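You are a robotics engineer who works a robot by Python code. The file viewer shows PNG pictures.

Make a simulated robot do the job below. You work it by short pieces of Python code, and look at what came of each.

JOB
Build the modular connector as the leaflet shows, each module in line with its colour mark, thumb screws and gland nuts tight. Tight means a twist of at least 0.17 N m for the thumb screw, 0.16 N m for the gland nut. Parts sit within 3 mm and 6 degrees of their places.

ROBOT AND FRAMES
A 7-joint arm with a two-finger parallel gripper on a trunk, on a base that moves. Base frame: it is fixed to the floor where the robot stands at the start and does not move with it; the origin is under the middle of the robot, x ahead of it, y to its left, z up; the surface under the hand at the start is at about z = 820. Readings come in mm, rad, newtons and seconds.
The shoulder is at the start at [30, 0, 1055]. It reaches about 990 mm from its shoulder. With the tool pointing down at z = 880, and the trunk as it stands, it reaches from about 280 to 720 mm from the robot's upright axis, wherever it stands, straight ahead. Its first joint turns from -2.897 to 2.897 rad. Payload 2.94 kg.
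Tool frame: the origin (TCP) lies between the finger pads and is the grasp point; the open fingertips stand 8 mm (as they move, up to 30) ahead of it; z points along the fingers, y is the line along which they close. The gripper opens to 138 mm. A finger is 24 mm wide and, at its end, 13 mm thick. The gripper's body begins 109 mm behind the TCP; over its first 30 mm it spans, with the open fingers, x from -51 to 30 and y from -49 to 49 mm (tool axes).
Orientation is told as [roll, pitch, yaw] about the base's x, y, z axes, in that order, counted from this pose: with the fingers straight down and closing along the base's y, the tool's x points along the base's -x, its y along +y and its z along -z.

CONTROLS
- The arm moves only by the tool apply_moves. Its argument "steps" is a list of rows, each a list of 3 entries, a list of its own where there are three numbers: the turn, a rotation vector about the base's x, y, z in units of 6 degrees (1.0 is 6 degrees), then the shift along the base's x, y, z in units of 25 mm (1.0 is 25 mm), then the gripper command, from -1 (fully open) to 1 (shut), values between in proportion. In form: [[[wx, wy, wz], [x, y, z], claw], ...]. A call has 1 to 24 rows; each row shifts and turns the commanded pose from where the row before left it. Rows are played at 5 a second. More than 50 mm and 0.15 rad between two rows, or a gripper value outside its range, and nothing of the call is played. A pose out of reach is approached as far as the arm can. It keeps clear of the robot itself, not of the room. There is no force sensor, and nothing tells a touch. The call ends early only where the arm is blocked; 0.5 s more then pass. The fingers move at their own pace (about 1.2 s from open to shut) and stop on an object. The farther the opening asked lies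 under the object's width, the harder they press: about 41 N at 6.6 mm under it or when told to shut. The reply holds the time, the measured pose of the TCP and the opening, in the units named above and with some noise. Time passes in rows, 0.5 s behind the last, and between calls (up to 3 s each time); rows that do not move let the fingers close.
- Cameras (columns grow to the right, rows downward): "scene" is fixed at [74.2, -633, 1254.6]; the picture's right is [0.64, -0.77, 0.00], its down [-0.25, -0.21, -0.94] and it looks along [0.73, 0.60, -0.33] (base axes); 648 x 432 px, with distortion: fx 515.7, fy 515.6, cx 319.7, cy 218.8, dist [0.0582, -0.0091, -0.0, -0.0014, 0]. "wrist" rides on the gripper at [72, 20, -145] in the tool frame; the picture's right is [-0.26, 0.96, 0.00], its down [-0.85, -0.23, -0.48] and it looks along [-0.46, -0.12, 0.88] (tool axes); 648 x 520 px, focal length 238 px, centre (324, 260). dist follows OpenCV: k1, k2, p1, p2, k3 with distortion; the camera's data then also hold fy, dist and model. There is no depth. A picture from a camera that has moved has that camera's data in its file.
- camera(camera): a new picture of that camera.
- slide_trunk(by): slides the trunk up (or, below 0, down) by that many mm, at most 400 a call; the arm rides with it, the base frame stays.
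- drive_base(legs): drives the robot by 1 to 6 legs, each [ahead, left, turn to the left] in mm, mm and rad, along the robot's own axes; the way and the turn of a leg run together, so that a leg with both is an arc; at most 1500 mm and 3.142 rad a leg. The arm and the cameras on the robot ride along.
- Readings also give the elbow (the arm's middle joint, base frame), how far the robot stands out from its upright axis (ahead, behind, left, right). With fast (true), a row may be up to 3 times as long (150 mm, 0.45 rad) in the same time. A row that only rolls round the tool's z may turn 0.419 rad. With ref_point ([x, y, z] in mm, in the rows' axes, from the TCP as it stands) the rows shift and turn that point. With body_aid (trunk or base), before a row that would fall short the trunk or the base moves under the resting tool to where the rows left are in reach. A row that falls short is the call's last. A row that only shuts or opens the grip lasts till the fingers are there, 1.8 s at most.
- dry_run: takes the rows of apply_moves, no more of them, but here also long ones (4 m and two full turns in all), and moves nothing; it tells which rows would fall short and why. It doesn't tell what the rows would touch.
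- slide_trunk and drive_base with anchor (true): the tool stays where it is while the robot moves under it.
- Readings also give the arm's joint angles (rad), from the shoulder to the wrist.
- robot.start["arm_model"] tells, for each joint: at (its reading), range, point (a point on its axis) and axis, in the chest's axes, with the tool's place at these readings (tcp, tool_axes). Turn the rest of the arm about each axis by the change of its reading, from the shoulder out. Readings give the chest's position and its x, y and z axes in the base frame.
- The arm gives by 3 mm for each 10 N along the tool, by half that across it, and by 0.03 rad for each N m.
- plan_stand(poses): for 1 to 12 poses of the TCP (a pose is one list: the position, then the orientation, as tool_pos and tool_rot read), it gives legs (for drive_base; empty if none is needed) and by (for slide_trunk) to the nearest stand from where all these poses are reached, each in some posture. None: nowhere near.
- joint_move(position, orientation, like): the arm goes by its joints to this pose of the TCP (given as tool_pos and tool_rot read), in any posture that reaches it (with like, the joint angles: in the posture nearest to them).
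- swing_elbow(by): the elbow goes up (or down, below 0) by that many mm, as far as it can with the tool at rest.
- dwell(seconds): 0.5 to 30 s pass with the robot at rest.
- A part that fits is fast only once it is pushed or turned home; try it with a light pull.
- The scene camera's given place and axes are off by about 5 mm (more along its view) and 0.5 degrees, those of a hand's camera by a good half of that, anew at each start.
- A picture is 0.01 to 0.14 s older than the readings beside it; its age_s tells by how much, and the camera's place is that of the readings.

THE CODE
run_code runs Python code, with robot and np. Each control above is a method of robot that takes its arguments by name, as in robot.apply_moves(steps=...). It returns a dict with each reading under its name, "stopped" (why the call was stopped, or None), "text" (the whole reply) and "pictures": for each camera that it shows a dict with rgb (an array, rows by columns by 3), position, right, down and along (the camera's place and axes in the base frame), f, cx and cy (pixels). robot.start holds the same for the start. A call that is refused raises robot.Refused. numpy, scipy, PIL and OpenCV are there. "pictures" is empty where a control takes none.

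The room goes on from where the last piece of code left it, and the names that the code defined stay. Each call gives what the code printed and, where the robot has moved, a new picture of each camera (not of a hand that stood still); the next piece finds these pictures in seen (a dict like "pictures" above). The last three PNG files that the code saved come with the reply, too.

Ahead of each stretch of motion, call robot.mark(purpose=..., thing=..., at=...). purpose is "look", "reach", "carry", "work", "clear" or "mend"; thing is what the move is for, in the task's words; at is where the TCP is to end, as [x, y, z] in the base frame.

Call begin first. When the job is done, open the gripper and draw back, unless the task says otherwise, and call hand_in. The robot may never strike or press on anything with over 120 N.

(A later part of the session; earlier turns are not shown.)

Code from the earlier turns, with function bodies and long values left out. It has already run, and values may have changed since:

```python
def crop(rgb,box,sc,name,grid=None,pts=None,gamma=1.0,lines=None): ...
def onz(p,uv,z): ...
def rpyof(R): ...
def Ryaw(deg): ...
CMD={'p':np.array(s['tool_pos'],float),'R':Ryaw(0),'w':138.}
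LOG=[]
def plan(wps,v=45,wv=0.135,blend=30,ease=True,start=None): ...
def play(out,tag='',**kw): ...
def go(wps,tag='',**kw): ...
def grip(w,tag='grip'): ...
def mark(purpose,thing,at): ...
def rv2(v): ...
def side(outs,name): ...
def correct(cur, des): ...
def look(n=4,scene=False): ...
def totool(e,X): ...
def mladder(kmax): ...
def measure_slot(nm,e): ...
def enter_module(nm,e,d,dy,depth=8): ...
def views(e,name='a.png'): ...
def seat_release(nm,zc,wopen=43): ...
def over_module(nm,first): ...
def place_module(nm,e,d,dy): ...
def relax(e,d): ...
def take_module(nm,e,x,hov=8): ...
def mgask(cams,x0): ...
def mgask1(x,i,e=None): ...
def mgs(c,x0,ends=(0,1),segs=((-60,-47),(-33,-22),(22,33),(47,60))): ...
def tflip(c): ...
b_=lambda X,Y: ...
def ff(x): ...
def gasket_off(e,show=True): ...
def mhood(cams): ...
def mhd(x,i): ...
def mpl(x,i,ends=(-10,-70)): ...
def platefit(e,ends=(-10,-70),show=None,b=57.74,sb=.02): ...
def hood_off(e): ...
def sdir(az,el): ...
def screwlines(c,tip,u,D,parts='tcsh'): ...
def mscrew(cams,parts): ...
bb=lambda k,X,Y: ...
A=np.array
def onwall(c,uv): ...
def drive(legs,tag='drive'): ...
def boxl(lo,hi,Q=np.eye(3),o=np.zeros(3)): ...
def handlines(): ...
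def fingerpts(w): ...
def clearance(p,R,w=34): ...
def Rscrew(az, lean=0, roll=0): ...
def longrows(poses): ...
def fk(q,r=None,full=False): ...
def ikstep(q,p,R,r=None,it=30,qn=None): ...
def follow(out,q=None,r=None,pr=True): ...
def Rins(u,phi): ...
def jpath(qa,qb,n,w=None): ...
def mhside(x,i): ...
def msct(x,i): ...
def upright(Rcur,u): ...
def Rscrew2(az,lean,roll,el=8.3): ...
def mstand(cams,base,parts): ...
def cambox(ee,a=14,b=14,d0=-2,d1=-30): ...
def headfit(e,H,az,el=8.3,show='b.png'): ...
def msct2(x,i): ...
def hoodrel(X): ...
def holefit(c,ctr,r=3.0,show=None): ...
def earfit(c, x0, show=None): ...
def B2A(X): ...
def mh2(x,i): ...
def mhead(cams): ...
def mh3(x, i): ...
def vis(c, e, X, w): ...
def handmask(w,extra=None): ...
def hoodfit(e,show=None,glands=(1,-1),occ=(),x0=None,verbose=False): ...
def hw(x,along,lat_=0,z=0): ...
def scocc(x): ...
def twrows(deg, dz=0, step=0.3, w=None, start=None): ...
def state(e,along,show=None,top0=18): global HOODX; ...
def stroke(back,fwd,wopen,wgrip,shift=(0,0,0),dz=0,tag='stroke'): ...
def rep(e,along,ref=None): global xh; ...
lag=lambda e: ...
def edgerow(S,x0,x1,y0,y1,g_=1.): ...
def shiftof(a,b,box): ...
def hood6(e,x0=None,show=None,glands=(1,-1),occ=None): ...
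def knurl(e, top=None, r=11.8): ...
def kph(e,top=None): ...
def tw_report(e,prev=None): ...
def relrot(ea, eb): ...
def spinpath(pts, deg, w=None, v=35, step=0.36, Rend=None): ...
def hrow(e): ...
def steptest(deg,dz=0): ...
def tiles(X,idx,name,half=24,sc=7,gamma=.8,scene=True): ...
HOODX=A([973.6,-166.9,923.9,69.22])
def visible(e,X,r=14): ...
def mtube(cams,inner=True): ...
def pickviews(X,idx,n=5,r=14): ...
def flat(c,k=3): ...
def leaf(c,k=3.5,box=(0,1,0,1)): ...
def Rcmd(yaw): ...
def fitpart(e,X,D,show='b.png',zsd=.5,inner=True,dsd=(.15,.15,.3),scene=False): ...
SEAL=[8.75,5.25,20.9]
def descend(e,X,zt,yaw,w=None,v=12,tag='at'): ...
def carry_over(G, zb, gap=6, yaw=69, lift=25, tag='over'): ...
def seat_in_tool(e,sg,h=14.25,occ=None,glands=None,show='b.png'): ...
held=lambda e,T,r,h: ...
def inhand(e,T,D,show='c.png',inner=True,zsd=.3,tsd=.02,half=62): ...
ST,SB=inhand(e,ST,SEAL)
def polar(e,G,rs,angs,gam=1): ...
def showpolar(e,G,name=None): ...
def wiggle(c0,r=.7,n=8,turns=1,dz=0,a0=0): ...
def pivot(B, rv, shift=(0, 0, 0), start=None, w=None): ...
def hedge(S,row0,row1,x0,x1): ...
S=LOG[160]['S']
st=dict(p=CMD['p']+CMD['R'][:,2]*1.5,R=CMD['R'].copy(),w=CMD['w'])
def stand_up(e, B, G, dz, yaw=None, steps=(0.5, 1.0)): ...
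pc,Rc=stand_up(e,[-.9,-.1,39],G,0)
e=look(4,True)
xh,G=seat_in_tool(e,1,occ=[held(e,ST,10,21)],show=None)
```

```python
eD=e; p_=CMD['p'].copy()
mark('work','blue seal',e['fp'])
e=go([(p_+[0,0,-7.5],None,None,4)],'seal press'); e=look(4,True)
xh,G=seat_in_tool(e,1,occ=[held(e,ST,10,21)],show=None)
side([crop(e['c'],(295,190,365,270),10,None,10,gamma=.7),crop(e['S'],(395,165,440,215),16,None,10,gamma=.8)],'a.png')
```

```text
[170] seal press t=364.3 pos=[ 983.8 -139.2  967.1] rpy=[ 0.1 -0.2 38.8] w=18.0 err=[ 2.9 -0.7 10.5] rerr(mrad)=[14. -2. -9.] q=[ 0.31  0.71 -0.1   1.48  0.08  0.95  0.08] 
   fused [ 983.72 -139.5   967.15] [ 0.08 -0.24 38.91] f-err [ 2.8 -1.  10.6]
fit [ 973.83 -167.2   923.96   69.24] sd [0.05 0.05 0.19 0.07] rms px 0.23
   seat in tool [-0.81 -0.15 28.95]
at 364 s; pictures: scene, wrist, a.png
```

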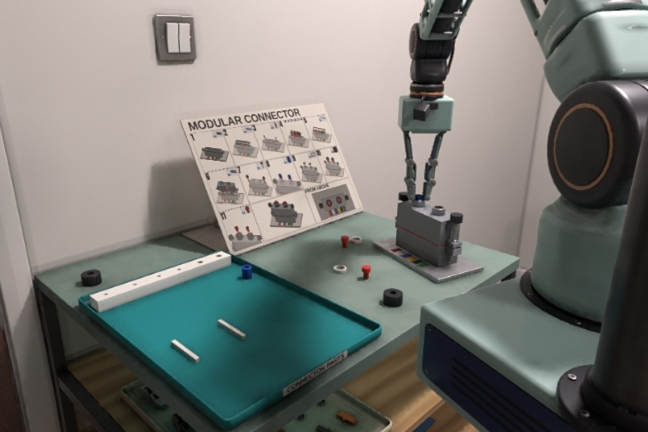

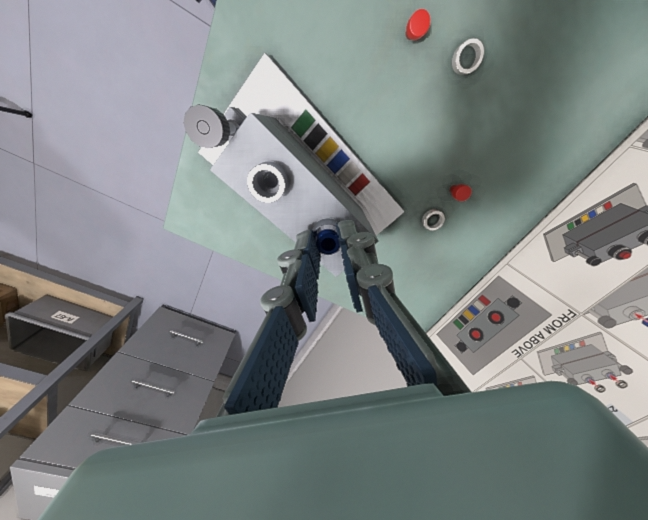

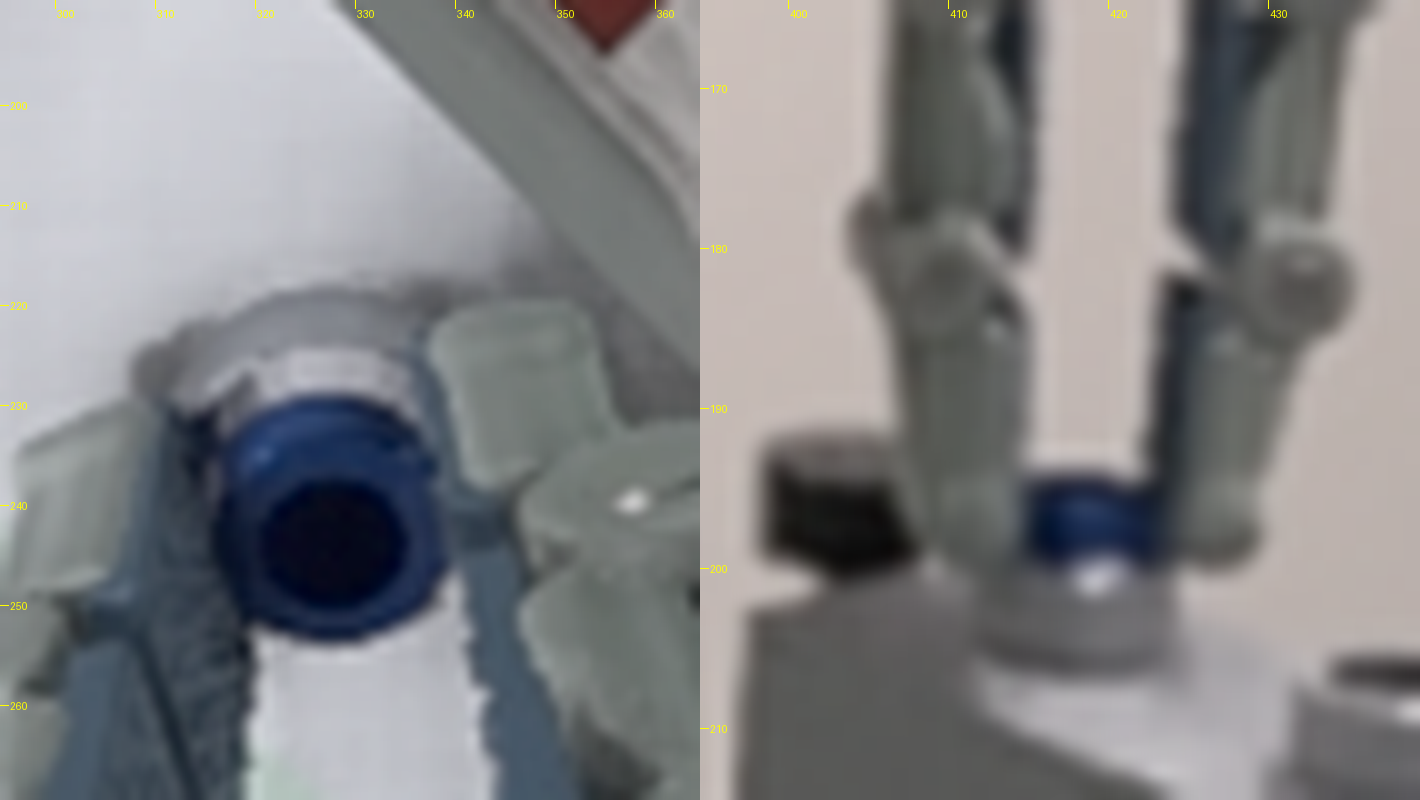

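```python
e=go([(p_+[0,0,2.3],None,None,5)],'seal pull'); e=look(4,True)
xh,G=seat_in_tool(e,1,occ=[held(e,ST,10,21)],show=None)
side([crop(e['c'],(295,190,365,270),10,None,10,gamma=.7),crop(e['S'],(395,165,440,215),16,None,10,gamma=.8)],'a.png')
```

```text
[171] seal pull t=365.2 pos=[ 983.6 -138.9  967.2] rpy=[-0.1 -0.1 38.9] w=18.0 err=[ 2.7 -0.4  0.8] rerr(mrad)=[ 9. -2. -8.] q=[ 0.3   0.71 -0.1   1.49  0.07  0.95  0.09] 
   fused [ 983.57 -138.79  967.09] [-0.1  -0.09 38.97] f-err [ 2.6 -0.3  0.7]
fit [ 973.81 -166.86  923.75   69.31] sd [0.05 0.05 0.18 0.07] rms px 0.22
   seat in tool [-0.74 -0.4  29.09]
at 365 s; pictures: scene, wrist, a.png
```

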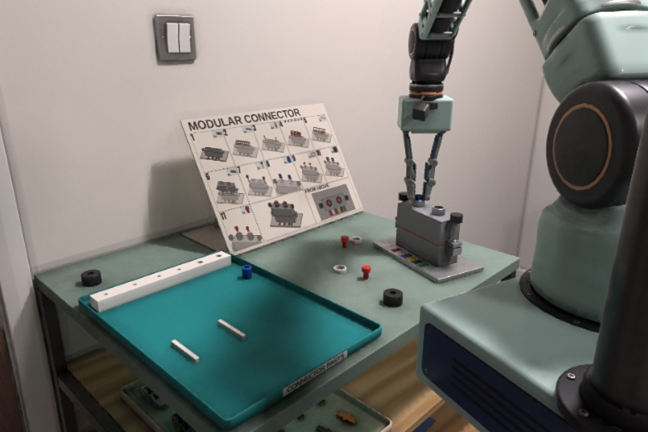

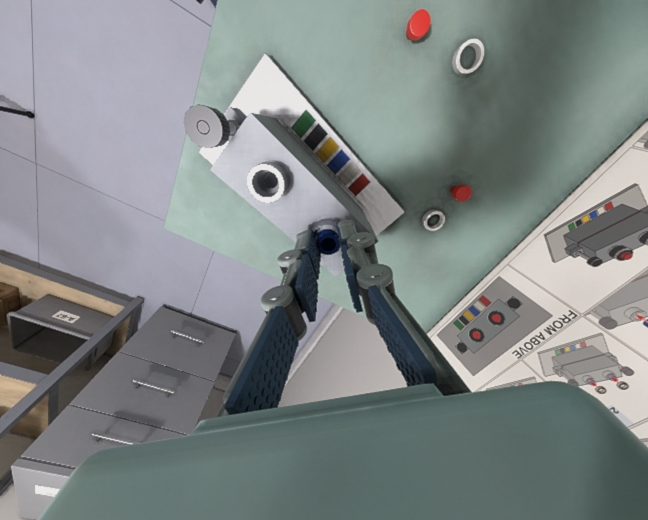

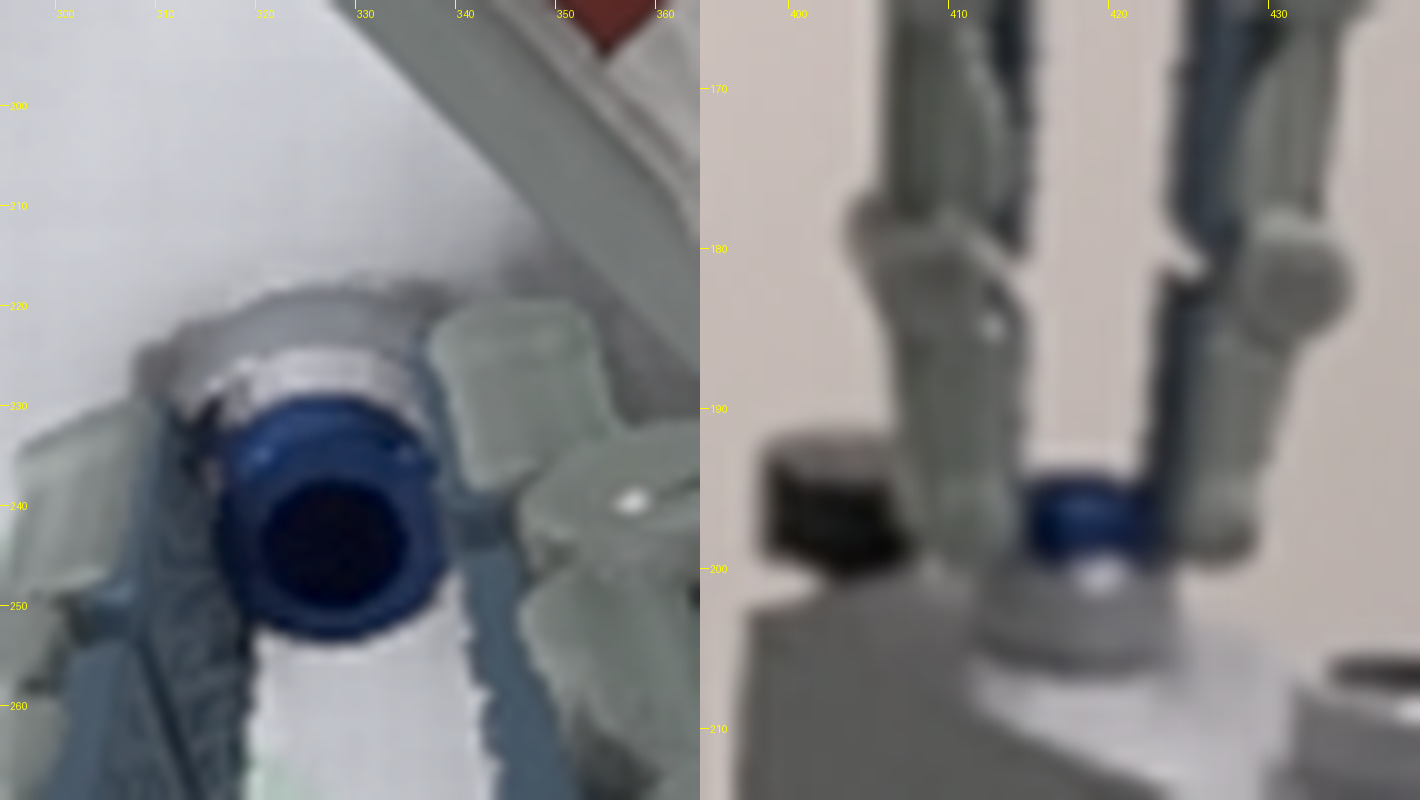

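```python
mark('clear','blue seal',e['fp']+[0,0,25])
e=play([(p_,CMD['R'].copy(),12),(p_,CMD['R'].copy(),28)],'rel seal'); 
X=A([669.4,37.6,845.3]); ERR=A([2.,-.2,3.])
mark('reach','blue seal',X+[0,0,21])
pa=X+[0,0,21+22]-ERR
wps=[(p_+[0,0,24],None,None,25),(p_+[-70,40,24],None,None),(pa+[25,-15,35],Rcmd(55),28),(pa,None,None,20)]
o=plan(wps); print(len(o),A([clearance(p,R,w) for p,R,w in o]).min(0))
e=play(o,'above blue1'); e=look(4,True)
xb=fitpart(e,X,SEAL); print(totool(e,xb[:3]))
side([crop(e['S'],(225,225,275,290),12,None,10,gamma=.8),crop(e['S'],(395,180,465,230),12,None,10,gamma=.8)],'a.png')
```

```text
[172] rel seal t=366.0 pos=[ 982.1 -138.3  967.2] rpy=[-0.2 -0.1 38.9] w=27.9 err=[1.2 0.2 3.1] rerr(mrad)=[ 8. -3. -8.] q=[ 0.3   0.71 -0.1   1.49  0.07  0.95  0.09] 
13 [237. 999.  94.  35.]
[173] above blue1 t=368.9 pos=[669.3  38.3 887.5] rpy=[ 0.1 -0.5 54.9] w=27.9 err=[1.9 0.5 2.2] rerr(mrad)=[10. -1. -6.] q=[-0.27  0.9  -0.01  1.38  0.    0.86  0.49] 
   fused [669.54  38.39 887.7 ] [ 0.08 -0.44 54.92] f-err [2.1 0.6 2.4]
fit [669.83  38.85 845.35   8.96   5.29  20.75] sd [0.16 0.15 0.5  0.06 0.07 0.3 ] rms px 0.3
[-0.22 -0.03 42.35]
at 369 s; pictures: scene, wrist, b.png, a.png
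```

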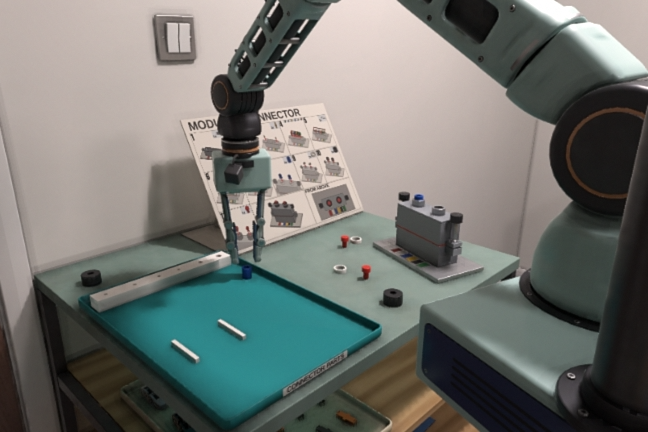

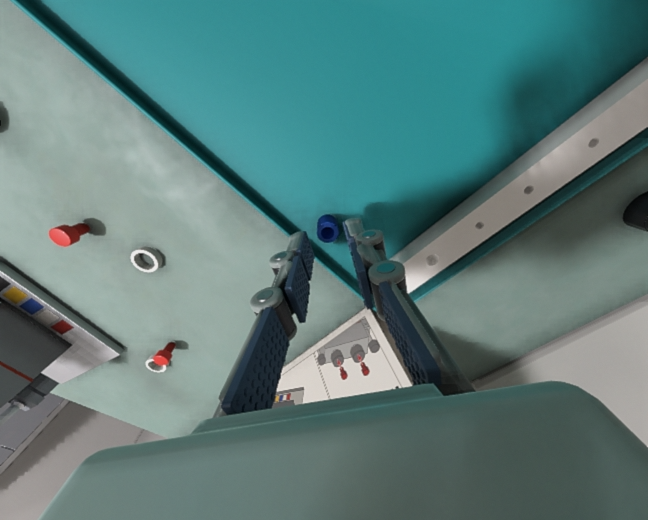

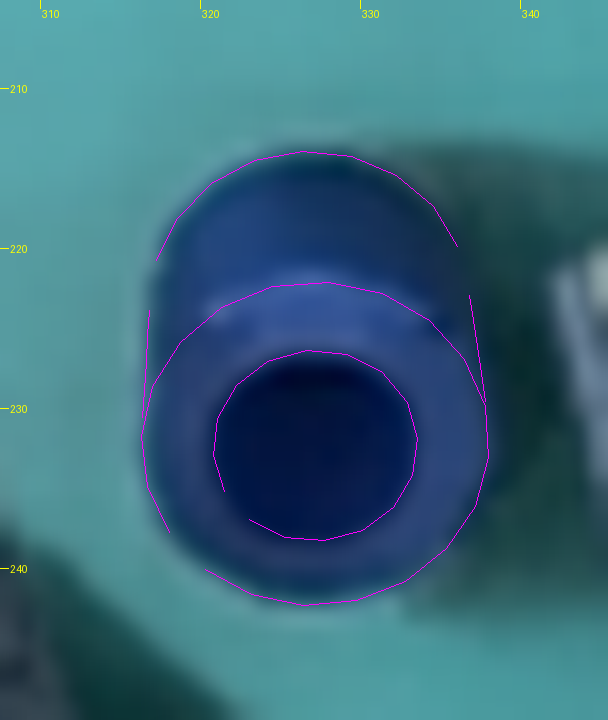

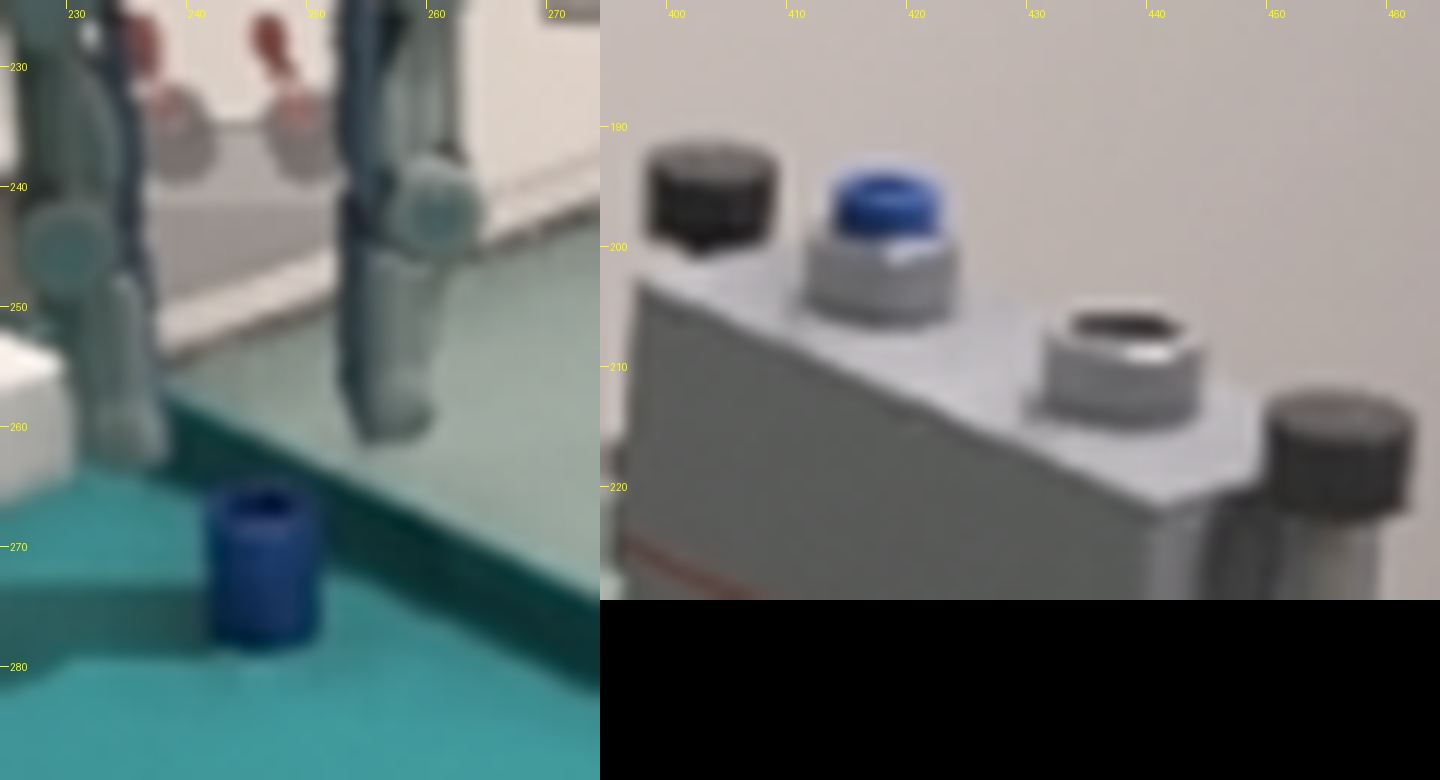

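```python
c=e['c']
for p in[(230,176),(270,212)]: print('rim foot',onz(c,p,824.5))
e=descend(e,xb[:3],21.3,55,24.5); e=look(4,True)
xb=fitpart(e,xb[:3],SEAL); t=totool(e,xb[:3]); print(t); eG1=e
assert abs(t[1])<2 and 19<t[2]<23.5
e=grip(12,'grip blue1'); e=look(4,True)
side([crop(e['c'],(295,200,365,270),10,None,10,gamma=.7),crop(e['S'],(225,243,270,288),16,None,10,gamma=.8),crop(LOG[162]['S'],(295,240,340,285),16,None,10,gamma=.8)],None) if False else None
side([crop(e['c'],(295,200,365,270),8,None,10,gamma=.7),crop(e['S'],(225,243,270,288),14,None,10,gamma=.8),crop(LOG[162]['S'],(295,240,340,285),14,None,10,gamma=.8)],'a.png')
```

```text
rim foot [688.97 -48.36 824.5 ]
rim foot [693.51  -6.45 824.5 ]
[174] at t=369.9 pos=[668.4  39.7 867. ] rpy=[ 0.2  0.2 54.7] w=24.9 err=[0.7 1.4 2.7] rerr(mrad)=[  9.   4. -10.] q=[-0.24  0.94  0.02  1.36 -0.02  0.84  0.5 ] 
   fused [669.07  39.82 866.35] [ 0.15  0.11 54.77] f-err [1.4 1.6 2.1]
fit [669.14  38.51 845.42   8.96   5.36  20.82] sd [0.18 0.16 0.5  0.08 0.07 0.28] rms px 0.4
[ 0.99 -0.88 20.93]
[175] grip blue1 t=371.0 pos=[669.2  39.4 868. ] rpy=[ 0.2  0.2 54.7] w=17.7 err=[1.5 1.1 3.7] rerr(mrad)=[  9.   4. -10.] q=[-0.24  0.94  0.02  1.36 -0.02  0.84  0.5 ] 
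   fused [669.39  39.32 867.05] [ 0.2   0.1  54.82] f-err [1.7 1.1 2.8]
at 371 s; pictures: scene, wrist, b.png, a.png
```

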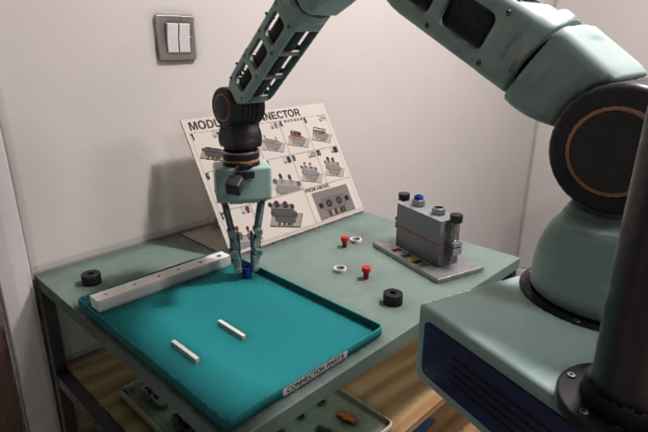

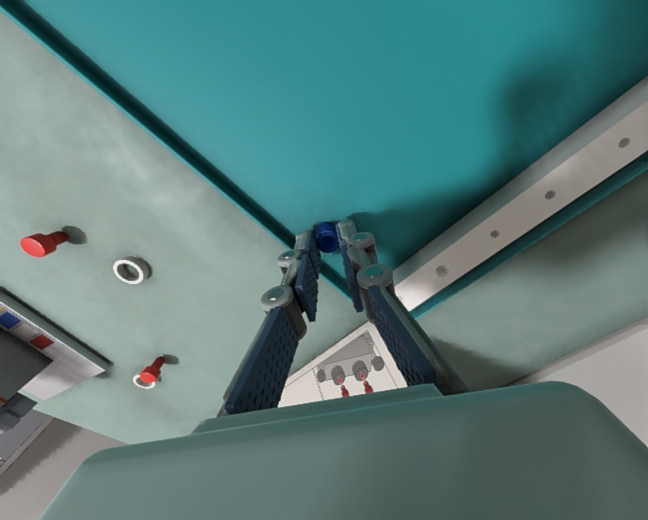

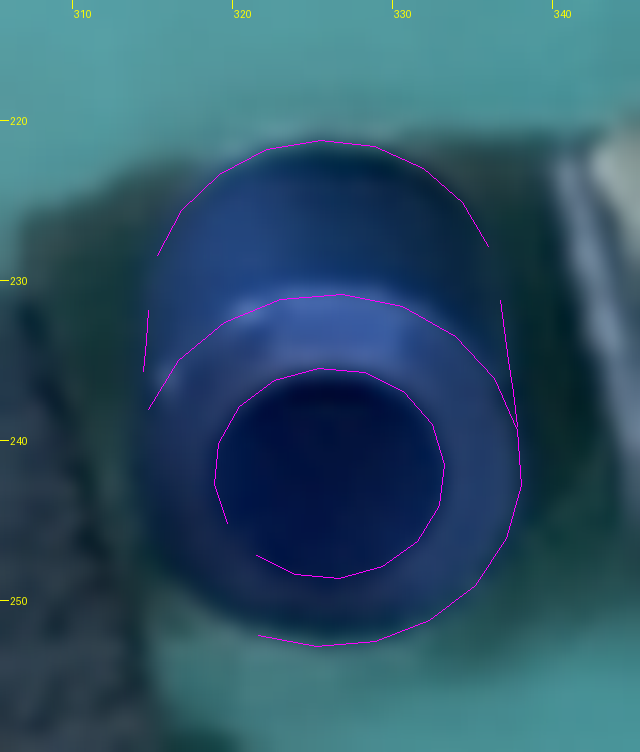

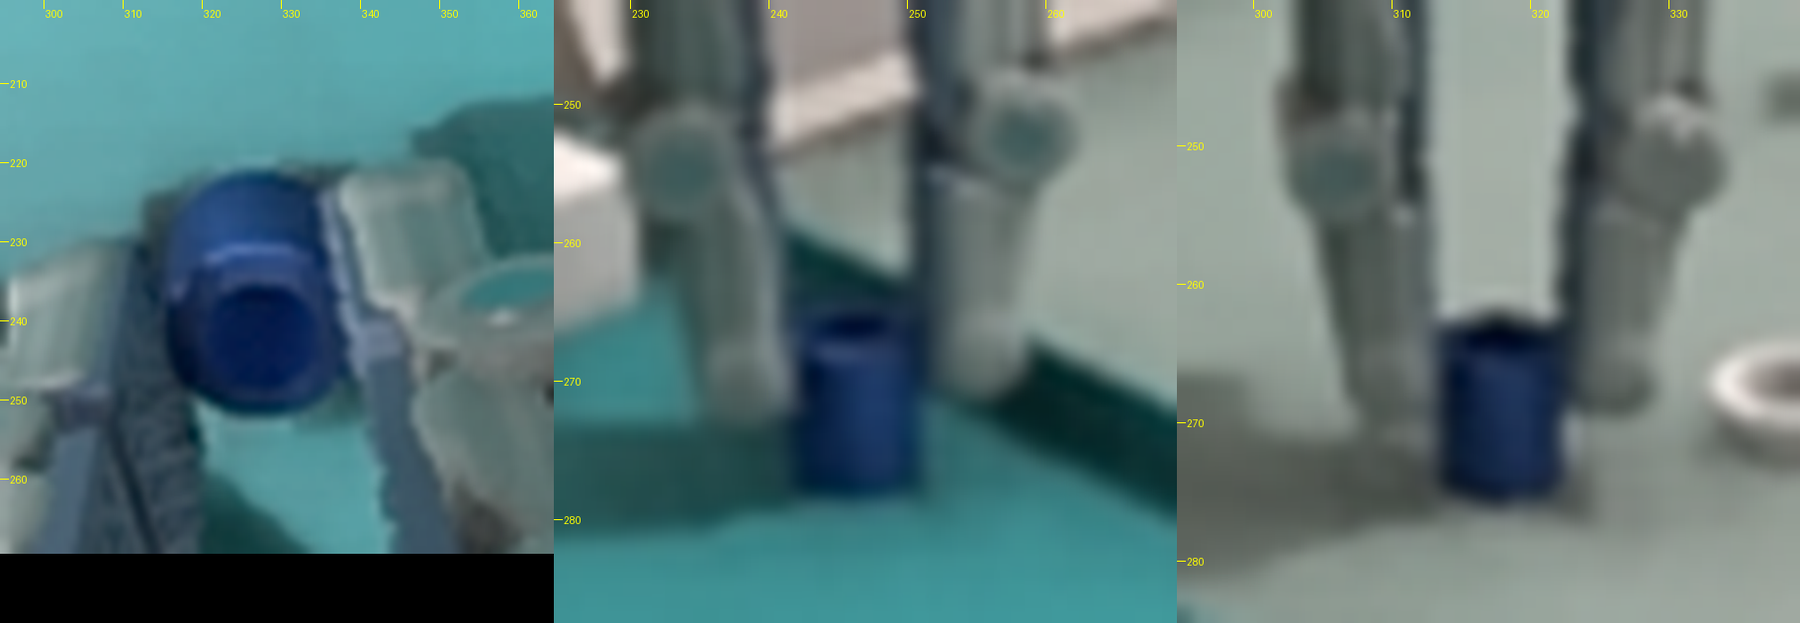

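```python
ST,SB=inhand(e,A([.6,0,22.4]),SEAL,zsd=.05,tsd=.005)
def carry_tipped(G,B,gap=5,yaw=69,tip=5,lift=25,yoff=-.7):
    p_=CMD['p'].copy(); Rt=Rcmd(yaw)@rv2([np.radians(tip),0,0]); Rtrue=Ryaw(yaw)@rv2([np.radians(tip),0,0])
    pd=A(G)+[0,0,gap]+Ryaw(yaw)@A([0,yoff,0])-Rtrue@A(B)-ERR
    d=pd[:2]-p_[:2]; L=np.linalg.norm(d); u=np.r_[d/L,0]; top=max(pd[2]+12,p_[2]+lift+10)
    return plan([(p_+[0,0,lift]+u*3,None,None,25),(np.r_[(pd-u*min(80,L*.5))[:2],top],Rt,None),(pd+[0,0,6]-u*4,None,None,30),(pd,None,None,10)])
G1=hw(HOODX,-30.15,0,14.25)
o=carry_tipped(G1,SB); print(len(o),A([hoodrel(p+R@SB+ERR) for p,R,w in o]).round(0))
mark('carry','blue seal',G1+[0,0,29])
e=play(o,'seal over G1'); e=look(4,True)
xh,G=seat_in_tool(e,-1,occ=[held(e,ST,10,21),(hw(HOODX,30.15,0,14),9.5,8)])
ST,SB=inhand(e,ST,SEAL,zsd=.05,tsd=.01)
print('offset of seal from bore (level, tool x,y), height',((e['fp']+e['fR']@SB-G)@Ryaw(69)).round(2))
side([crop(e['c'],(295,190,365,270),10,None,10,gamma=.7),crop(e['S'],(415,175,460,225),16,None,10,gamma=.8)],'a.png')
```

```text
fit [ 0.2   0.09 22.39  0.02] sd [0.08 0.08 0.05 0.01] rms px 0.34
   top [ 0.2   0.09 22.39] bottom [ 0.55  0.09 43.29] tilt 0.97
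13 [[ 79. 356. -93.]
 [ 75. 343. -75.]
 [ 64. 308. -58.]
 [ 52. 268. -43.]
 [ 40. 228. -28.]
 [ 28. 188. -12.]
 [ 16. 149.   3.]
 [  4. 109.  18.]
 [ -8.  72.  28.]
 [-17.  43.  28.]
 [-25.  16.  25.]
 [-30.   1.  21.]
 [-30.  -2.  19.]]
[176] seal over G1 t=374.0 pos=[ 960.4 -192.   986.6] rpy=[-4.9 -0.1 68.7] w=17.7 err=[2.1 1.3 3.3] rerr(mrad)=[ 5.  3. -9.] q=[ 0.36  0.53 -0.02  1.74 -0.09  0.84 -0.32] 
   fused [ 960.46 -191.53  986.42] [-4.81 -0.1  68.72] f-err [2.1 1.8 3.1]
fit [ 973.51 -165.44  923.66   69.15] sd [0.1  0.08 0.29 0.1 ] rms px 0.24
   seat in tool [ 1.19  1.16 48.58]
fit [ 0.26 -0.05 22.39  0.04] sd [0.08 0.07 0.05 0.01] rms px 0.49
   top [ 0.26 -0.05 22.39] bottom [ 1.04 -0.05 43.27] tilt 2.14
offset of seal from bore (level, tool x,y), height [-0.13 -0.76 -5.4 ]
at 374 s; pictures: scene, wrist, b.png, c.png, a.png
```

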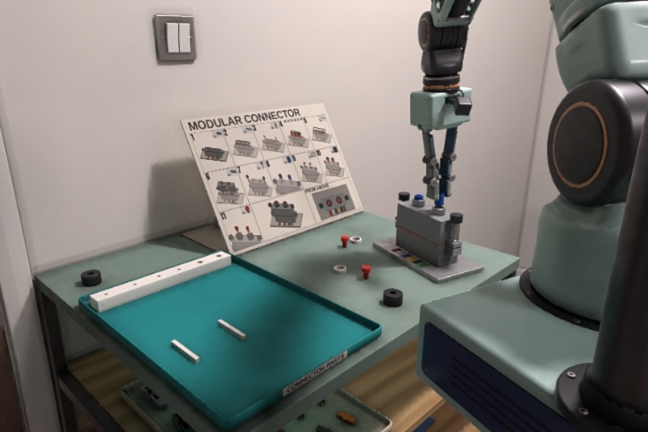

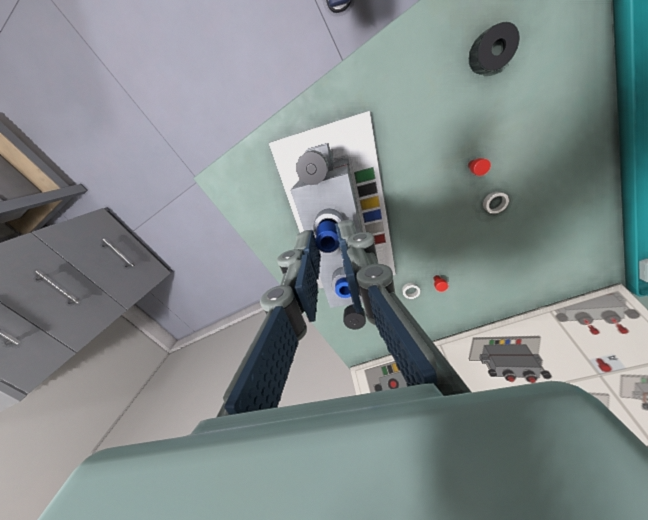

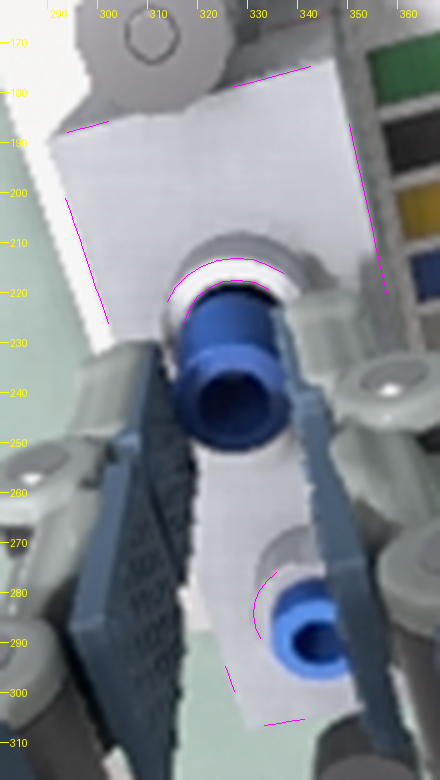

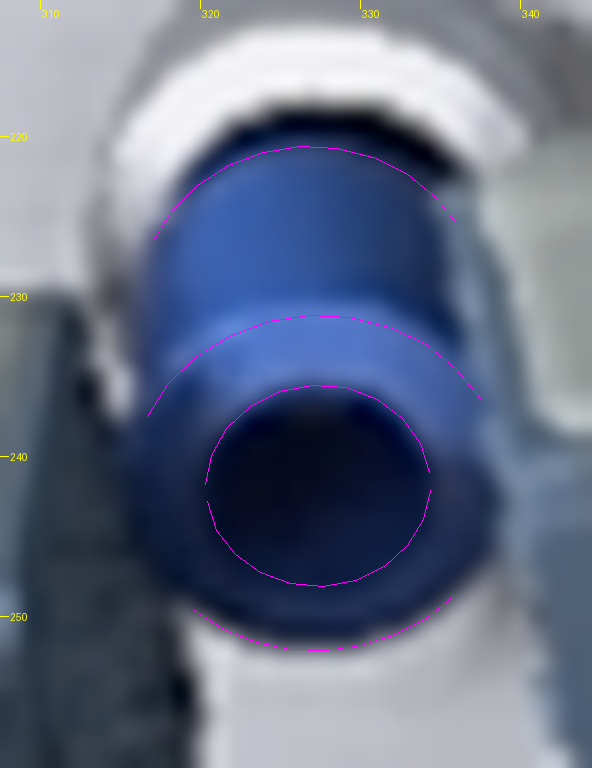

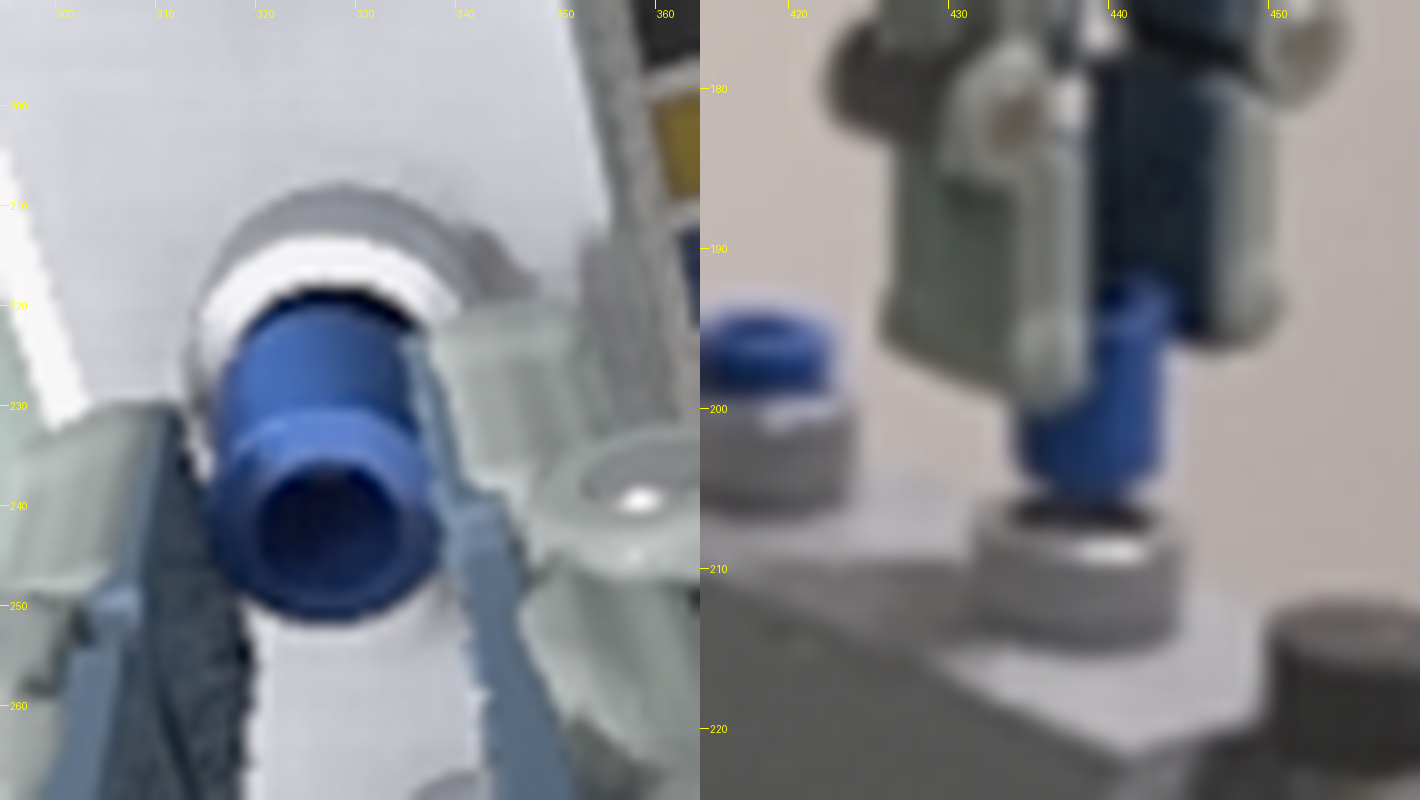

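```python
def twist_in(down,xs=0,ys=1.2,pre=2.5,deg=30,yaw=69,tag='twist in'):
    L=Ryaw(yaw); p_=CMD['p'].copy(); R_=CMD['R'].copy(); w_=CMD['w']
    a=p_+L@A([xs,0,down*.6]); b=p_+L@A([xs,0,down+pre*.5])
    o=[(a,R_,w_),(b,R_,w_)]; n=5
    for k in range(1,n+1):
        o.append((b+L@A([0,ys*k/n,pre*.7*min(1,k/2)]),rv2(R_[:,2]*np.radians(deg)*k/n)@R_,w_))
    return play(o,tag)
e=twist_in(5.4,xs=.6); e=look(4,True)
occ2=[(hw(HOODX,30.15,0,14),9.5,8)]
xh,G=seat_in_tool(e,-1,occ=[held(e,ST,10,21)]+occ2,show=None)
side([crop(e['c'],(295,190,365,270),10,None,10,gamma=.7),crop(e['S'],(415,175,460,225),16,None,10,gamma=.8)],'a.png')
```

```text
[177] twist in t=375.8 pos=[ 959.2 -193.8  979. ] rpy=[-4.2 -3.2 39.2] w=17.7 err=[ 2.2 -0.4  4.1] rerr(mrad)=[12. -6. -2.] q=[ 0.26  0.54 -0.14  1.77 -0.01  0.8   0.14] 
   fused [ 959.2  -193.69  978.57] [-4.2  -3.16 39.17] f-err [ 2.2 -0.3  3.7]
fit [ 972.98 -166.95  924.78   69.31] sd [0.14 0.09 0.45 0.07] rms px 0.19
   seat in tool [ 0.68 -0.2  39.69]
at 376 s; pictures: scene, wrist, a.png
```

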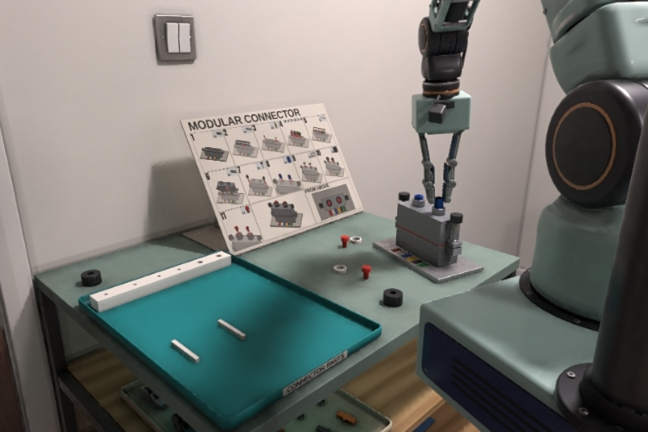

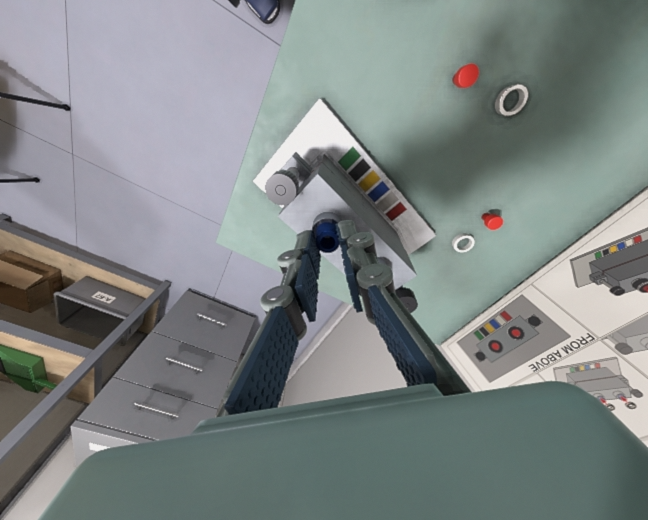

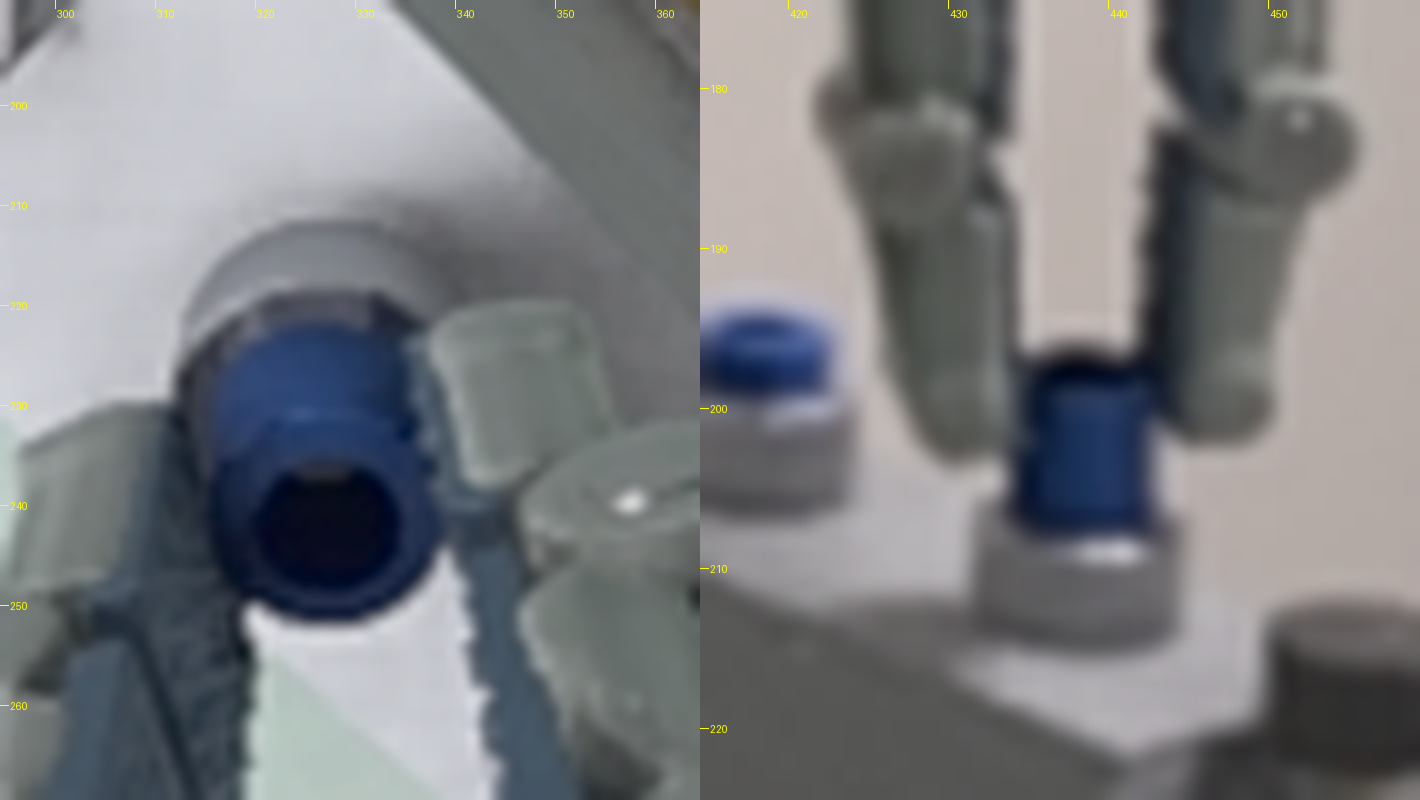

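```python
pc,Rc=stand_up(e,[.6,-.1,40],G,0)
e=go([(pc+[0,0,-1],Rc,None,3),(pc+[0,0,-10],None,None,4)],'seal down',wv=.045); e=look(4,True)
xh,G=seat_in_tool(e,-1,occ=[held(e,ST,10,21)]+occ2,show=None); z0=(e['fp']-e['cp'])[2]; zs=totool(e,G)[2]
assert z0<6
p_=CMD['p'].copy()
mark('work','blue seal',e['fp'])
e=go([(p_+[0,0,-(max(0,zs-29.3)+7)],None,None,4)],'seal press'); e=look(4,True)
xh,G=seat_in_tool(e,-1,occ=[held(e,ST,10,21)]+occ2,show=None)
side([crop(e['c'],(295,190,365,270),10,None,10,gamma=.7),crop(e['S'],(405,175,460,225),16,None,10,gamma=.8)],'a.png')
```

```text
[178] seal down t=377.3 pos=[ 962.8 -194.5  969. ] rpy=[ 0.1  0.2 39.1] w=17.7 err=[ 2.3 -0.1  4. ] rerr(mrad)=[11. -2. -5.] q=[ 0.35  0.58 -0.09  1.71  0.07  0.85  0.04] 
   fused [ 963.19 -194.08  968.26] [ 0.05  0.11 39.09] f-err [2.7 0.4 3.2]
fit [ 973.65 -166.29  923.11   69.16] sd [0.1  0.07 0.39 0.07] rms px 0.23
   seat in tool [ 0.39 -0.16 30.9 ]
[179] seal press t=378.1 pos=[ 964.  -193.8  967.1] rpy=[ 0.1 -0.2 39.1] w=17.7 err=[ 3.5  0.6 10.7] rerr(mrad)=[14. -6. -4.] q=[ 0.35  0.59 -0.09  1.71  0.07  0.85  0.04] 
   fused [ 964.03 -193.84  966.83] [ 0.07 -0.12 39.03] f-err [ 3.5  0.6 10.4]
fit [ 974.6  -165.99  923.12   69.09] sd [0.1  0.08 0.39 0.07] rms px 0.25
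   seat in tool [ 0.4  -0.16 29.46]
at 378 s; pictures: scene, wrist, a.png
```

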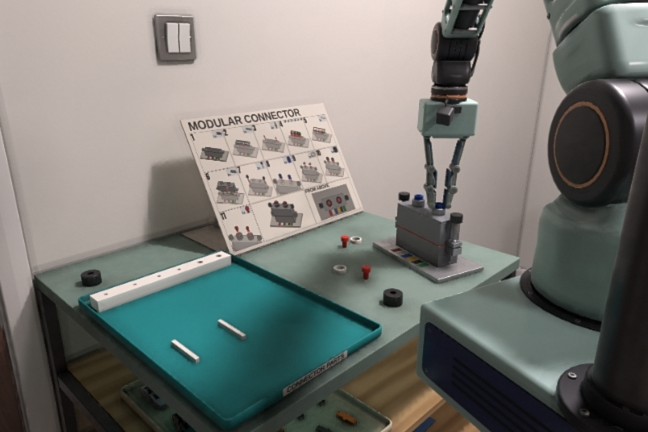

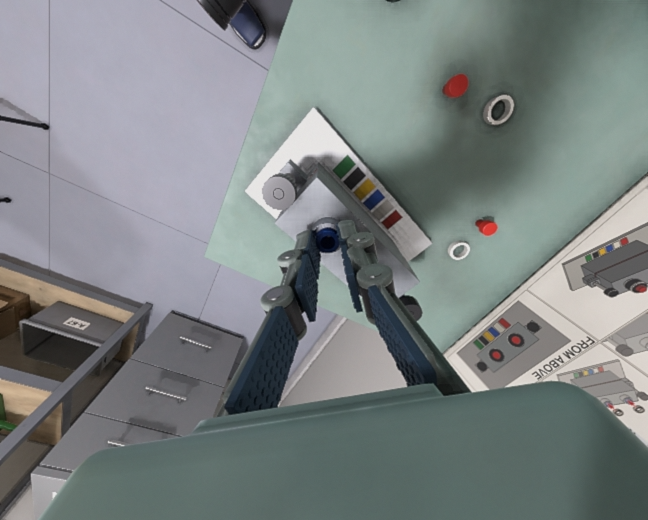

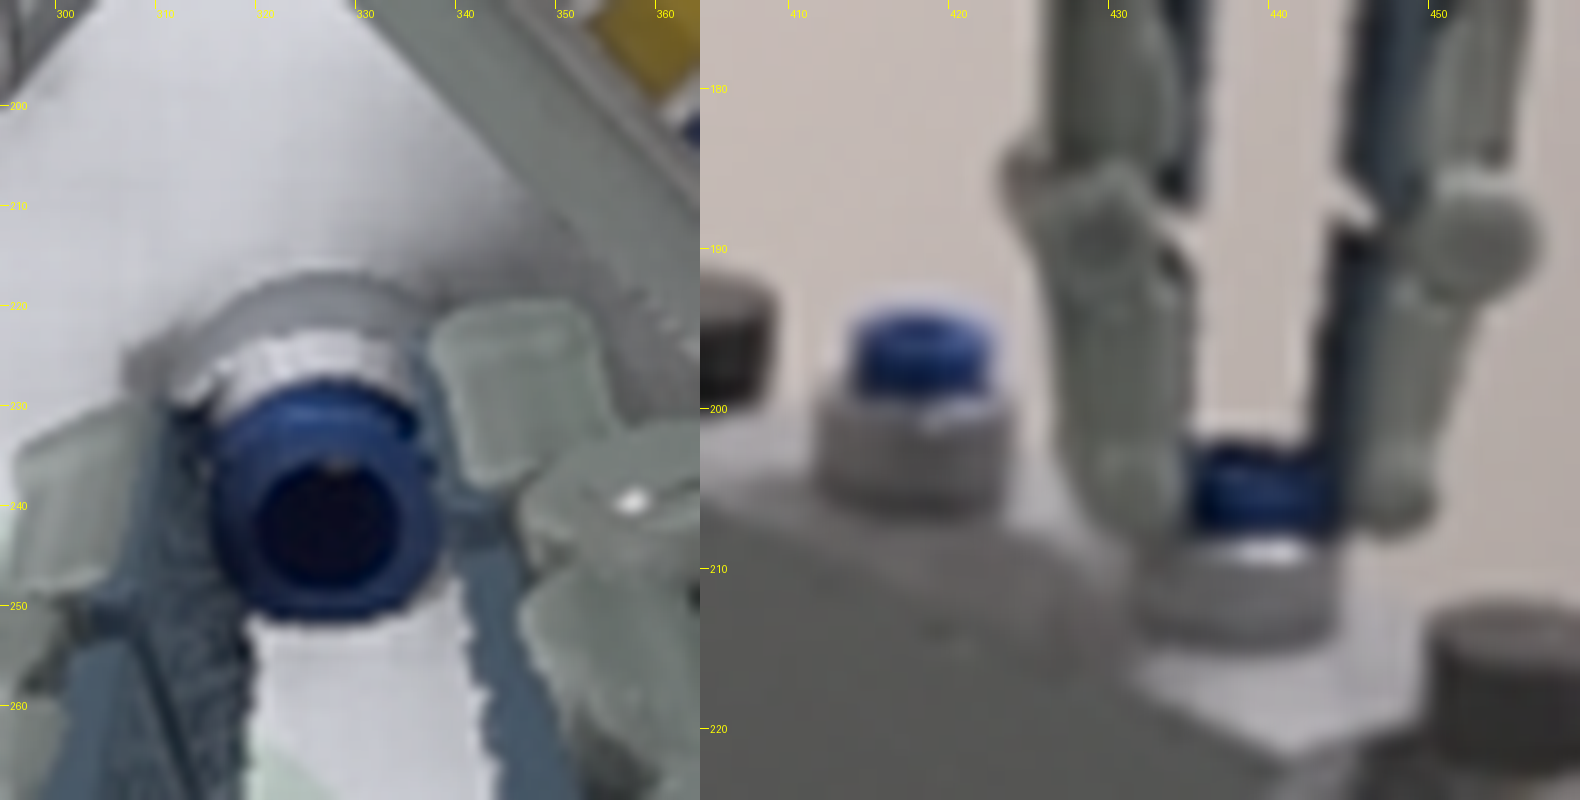

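```python
import inspect
names=['inhand','descend','carry_over','carry_tipped','twist_in','stand_up','pivot','wiggle','twrows','occ2','C3','arc','sil','knurl','kph','visible','ikstep']
e0=look(4,True); xh0,G0=seat_in_tool(e0,-1,occ=occ2+[held(e0,A([0,0,22.3]),9.5,22)],glands=(1,),show='a.png')
mark('work','blue seal',CMD['p']+[0,0,9.5+3])
pp=CMD['p'].copy()
e=play([(pp+[0,0,4],CMD['R'],12),(pp+[0,0,7.5],CMD['R'],12),(pp+[0,0,9.5],CMD['R'],12)],'pull seal 2')
e=look(4,True); xh,G=seat_in_tool(e,-1,occ=occ2+[held(e,A([0,0,22.3]),9.5,22)],glands=(1,))
print(shiftof(e0['S'],e['S'],(388,215,470,272)), e0['fp'],e['fp'])
```

```text
fused [ 964.03 -193.84  966.83] [ 0.07 -0.12 39.03] f-err [ 3.5  0.6 10.4]
fit [ 974.6  -165.99  923.11   69.09] sd [0.1  0.08 0.39 0.07] rms px 0.25
   seat in tool [ 0.4  -0.15 29.47]
[180] pull seal 2 t=379.0 pos=[ 964.5 -193.8  969.5] rpy=[-0.1  0.4 39.1] w=17.7 err=[4.  0.6 3.6] rerr(mrad)=[ 7.  0. -4.] q=[ 0.35  0.58 -0.09  1.71  0.07  0.86  0.04] 
   fused [ 964.35 -193.23  968.32] [-0.07  0.32 39.13] f-err [3.8 1.2 2.4]
fit [ 974.85 -165.86  923.46   69.21] sd [0.1  0.08 0.39 0.07] rms px 0.24
   seat in tool [ 0.49 -0.47 30.61]
[-0.   -0.01] [ 964.03 -193.84  966.83] [ 964.35 -193.23  968.32]
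at 379 s; pictures: scene, wrist, a.png, b.png
```

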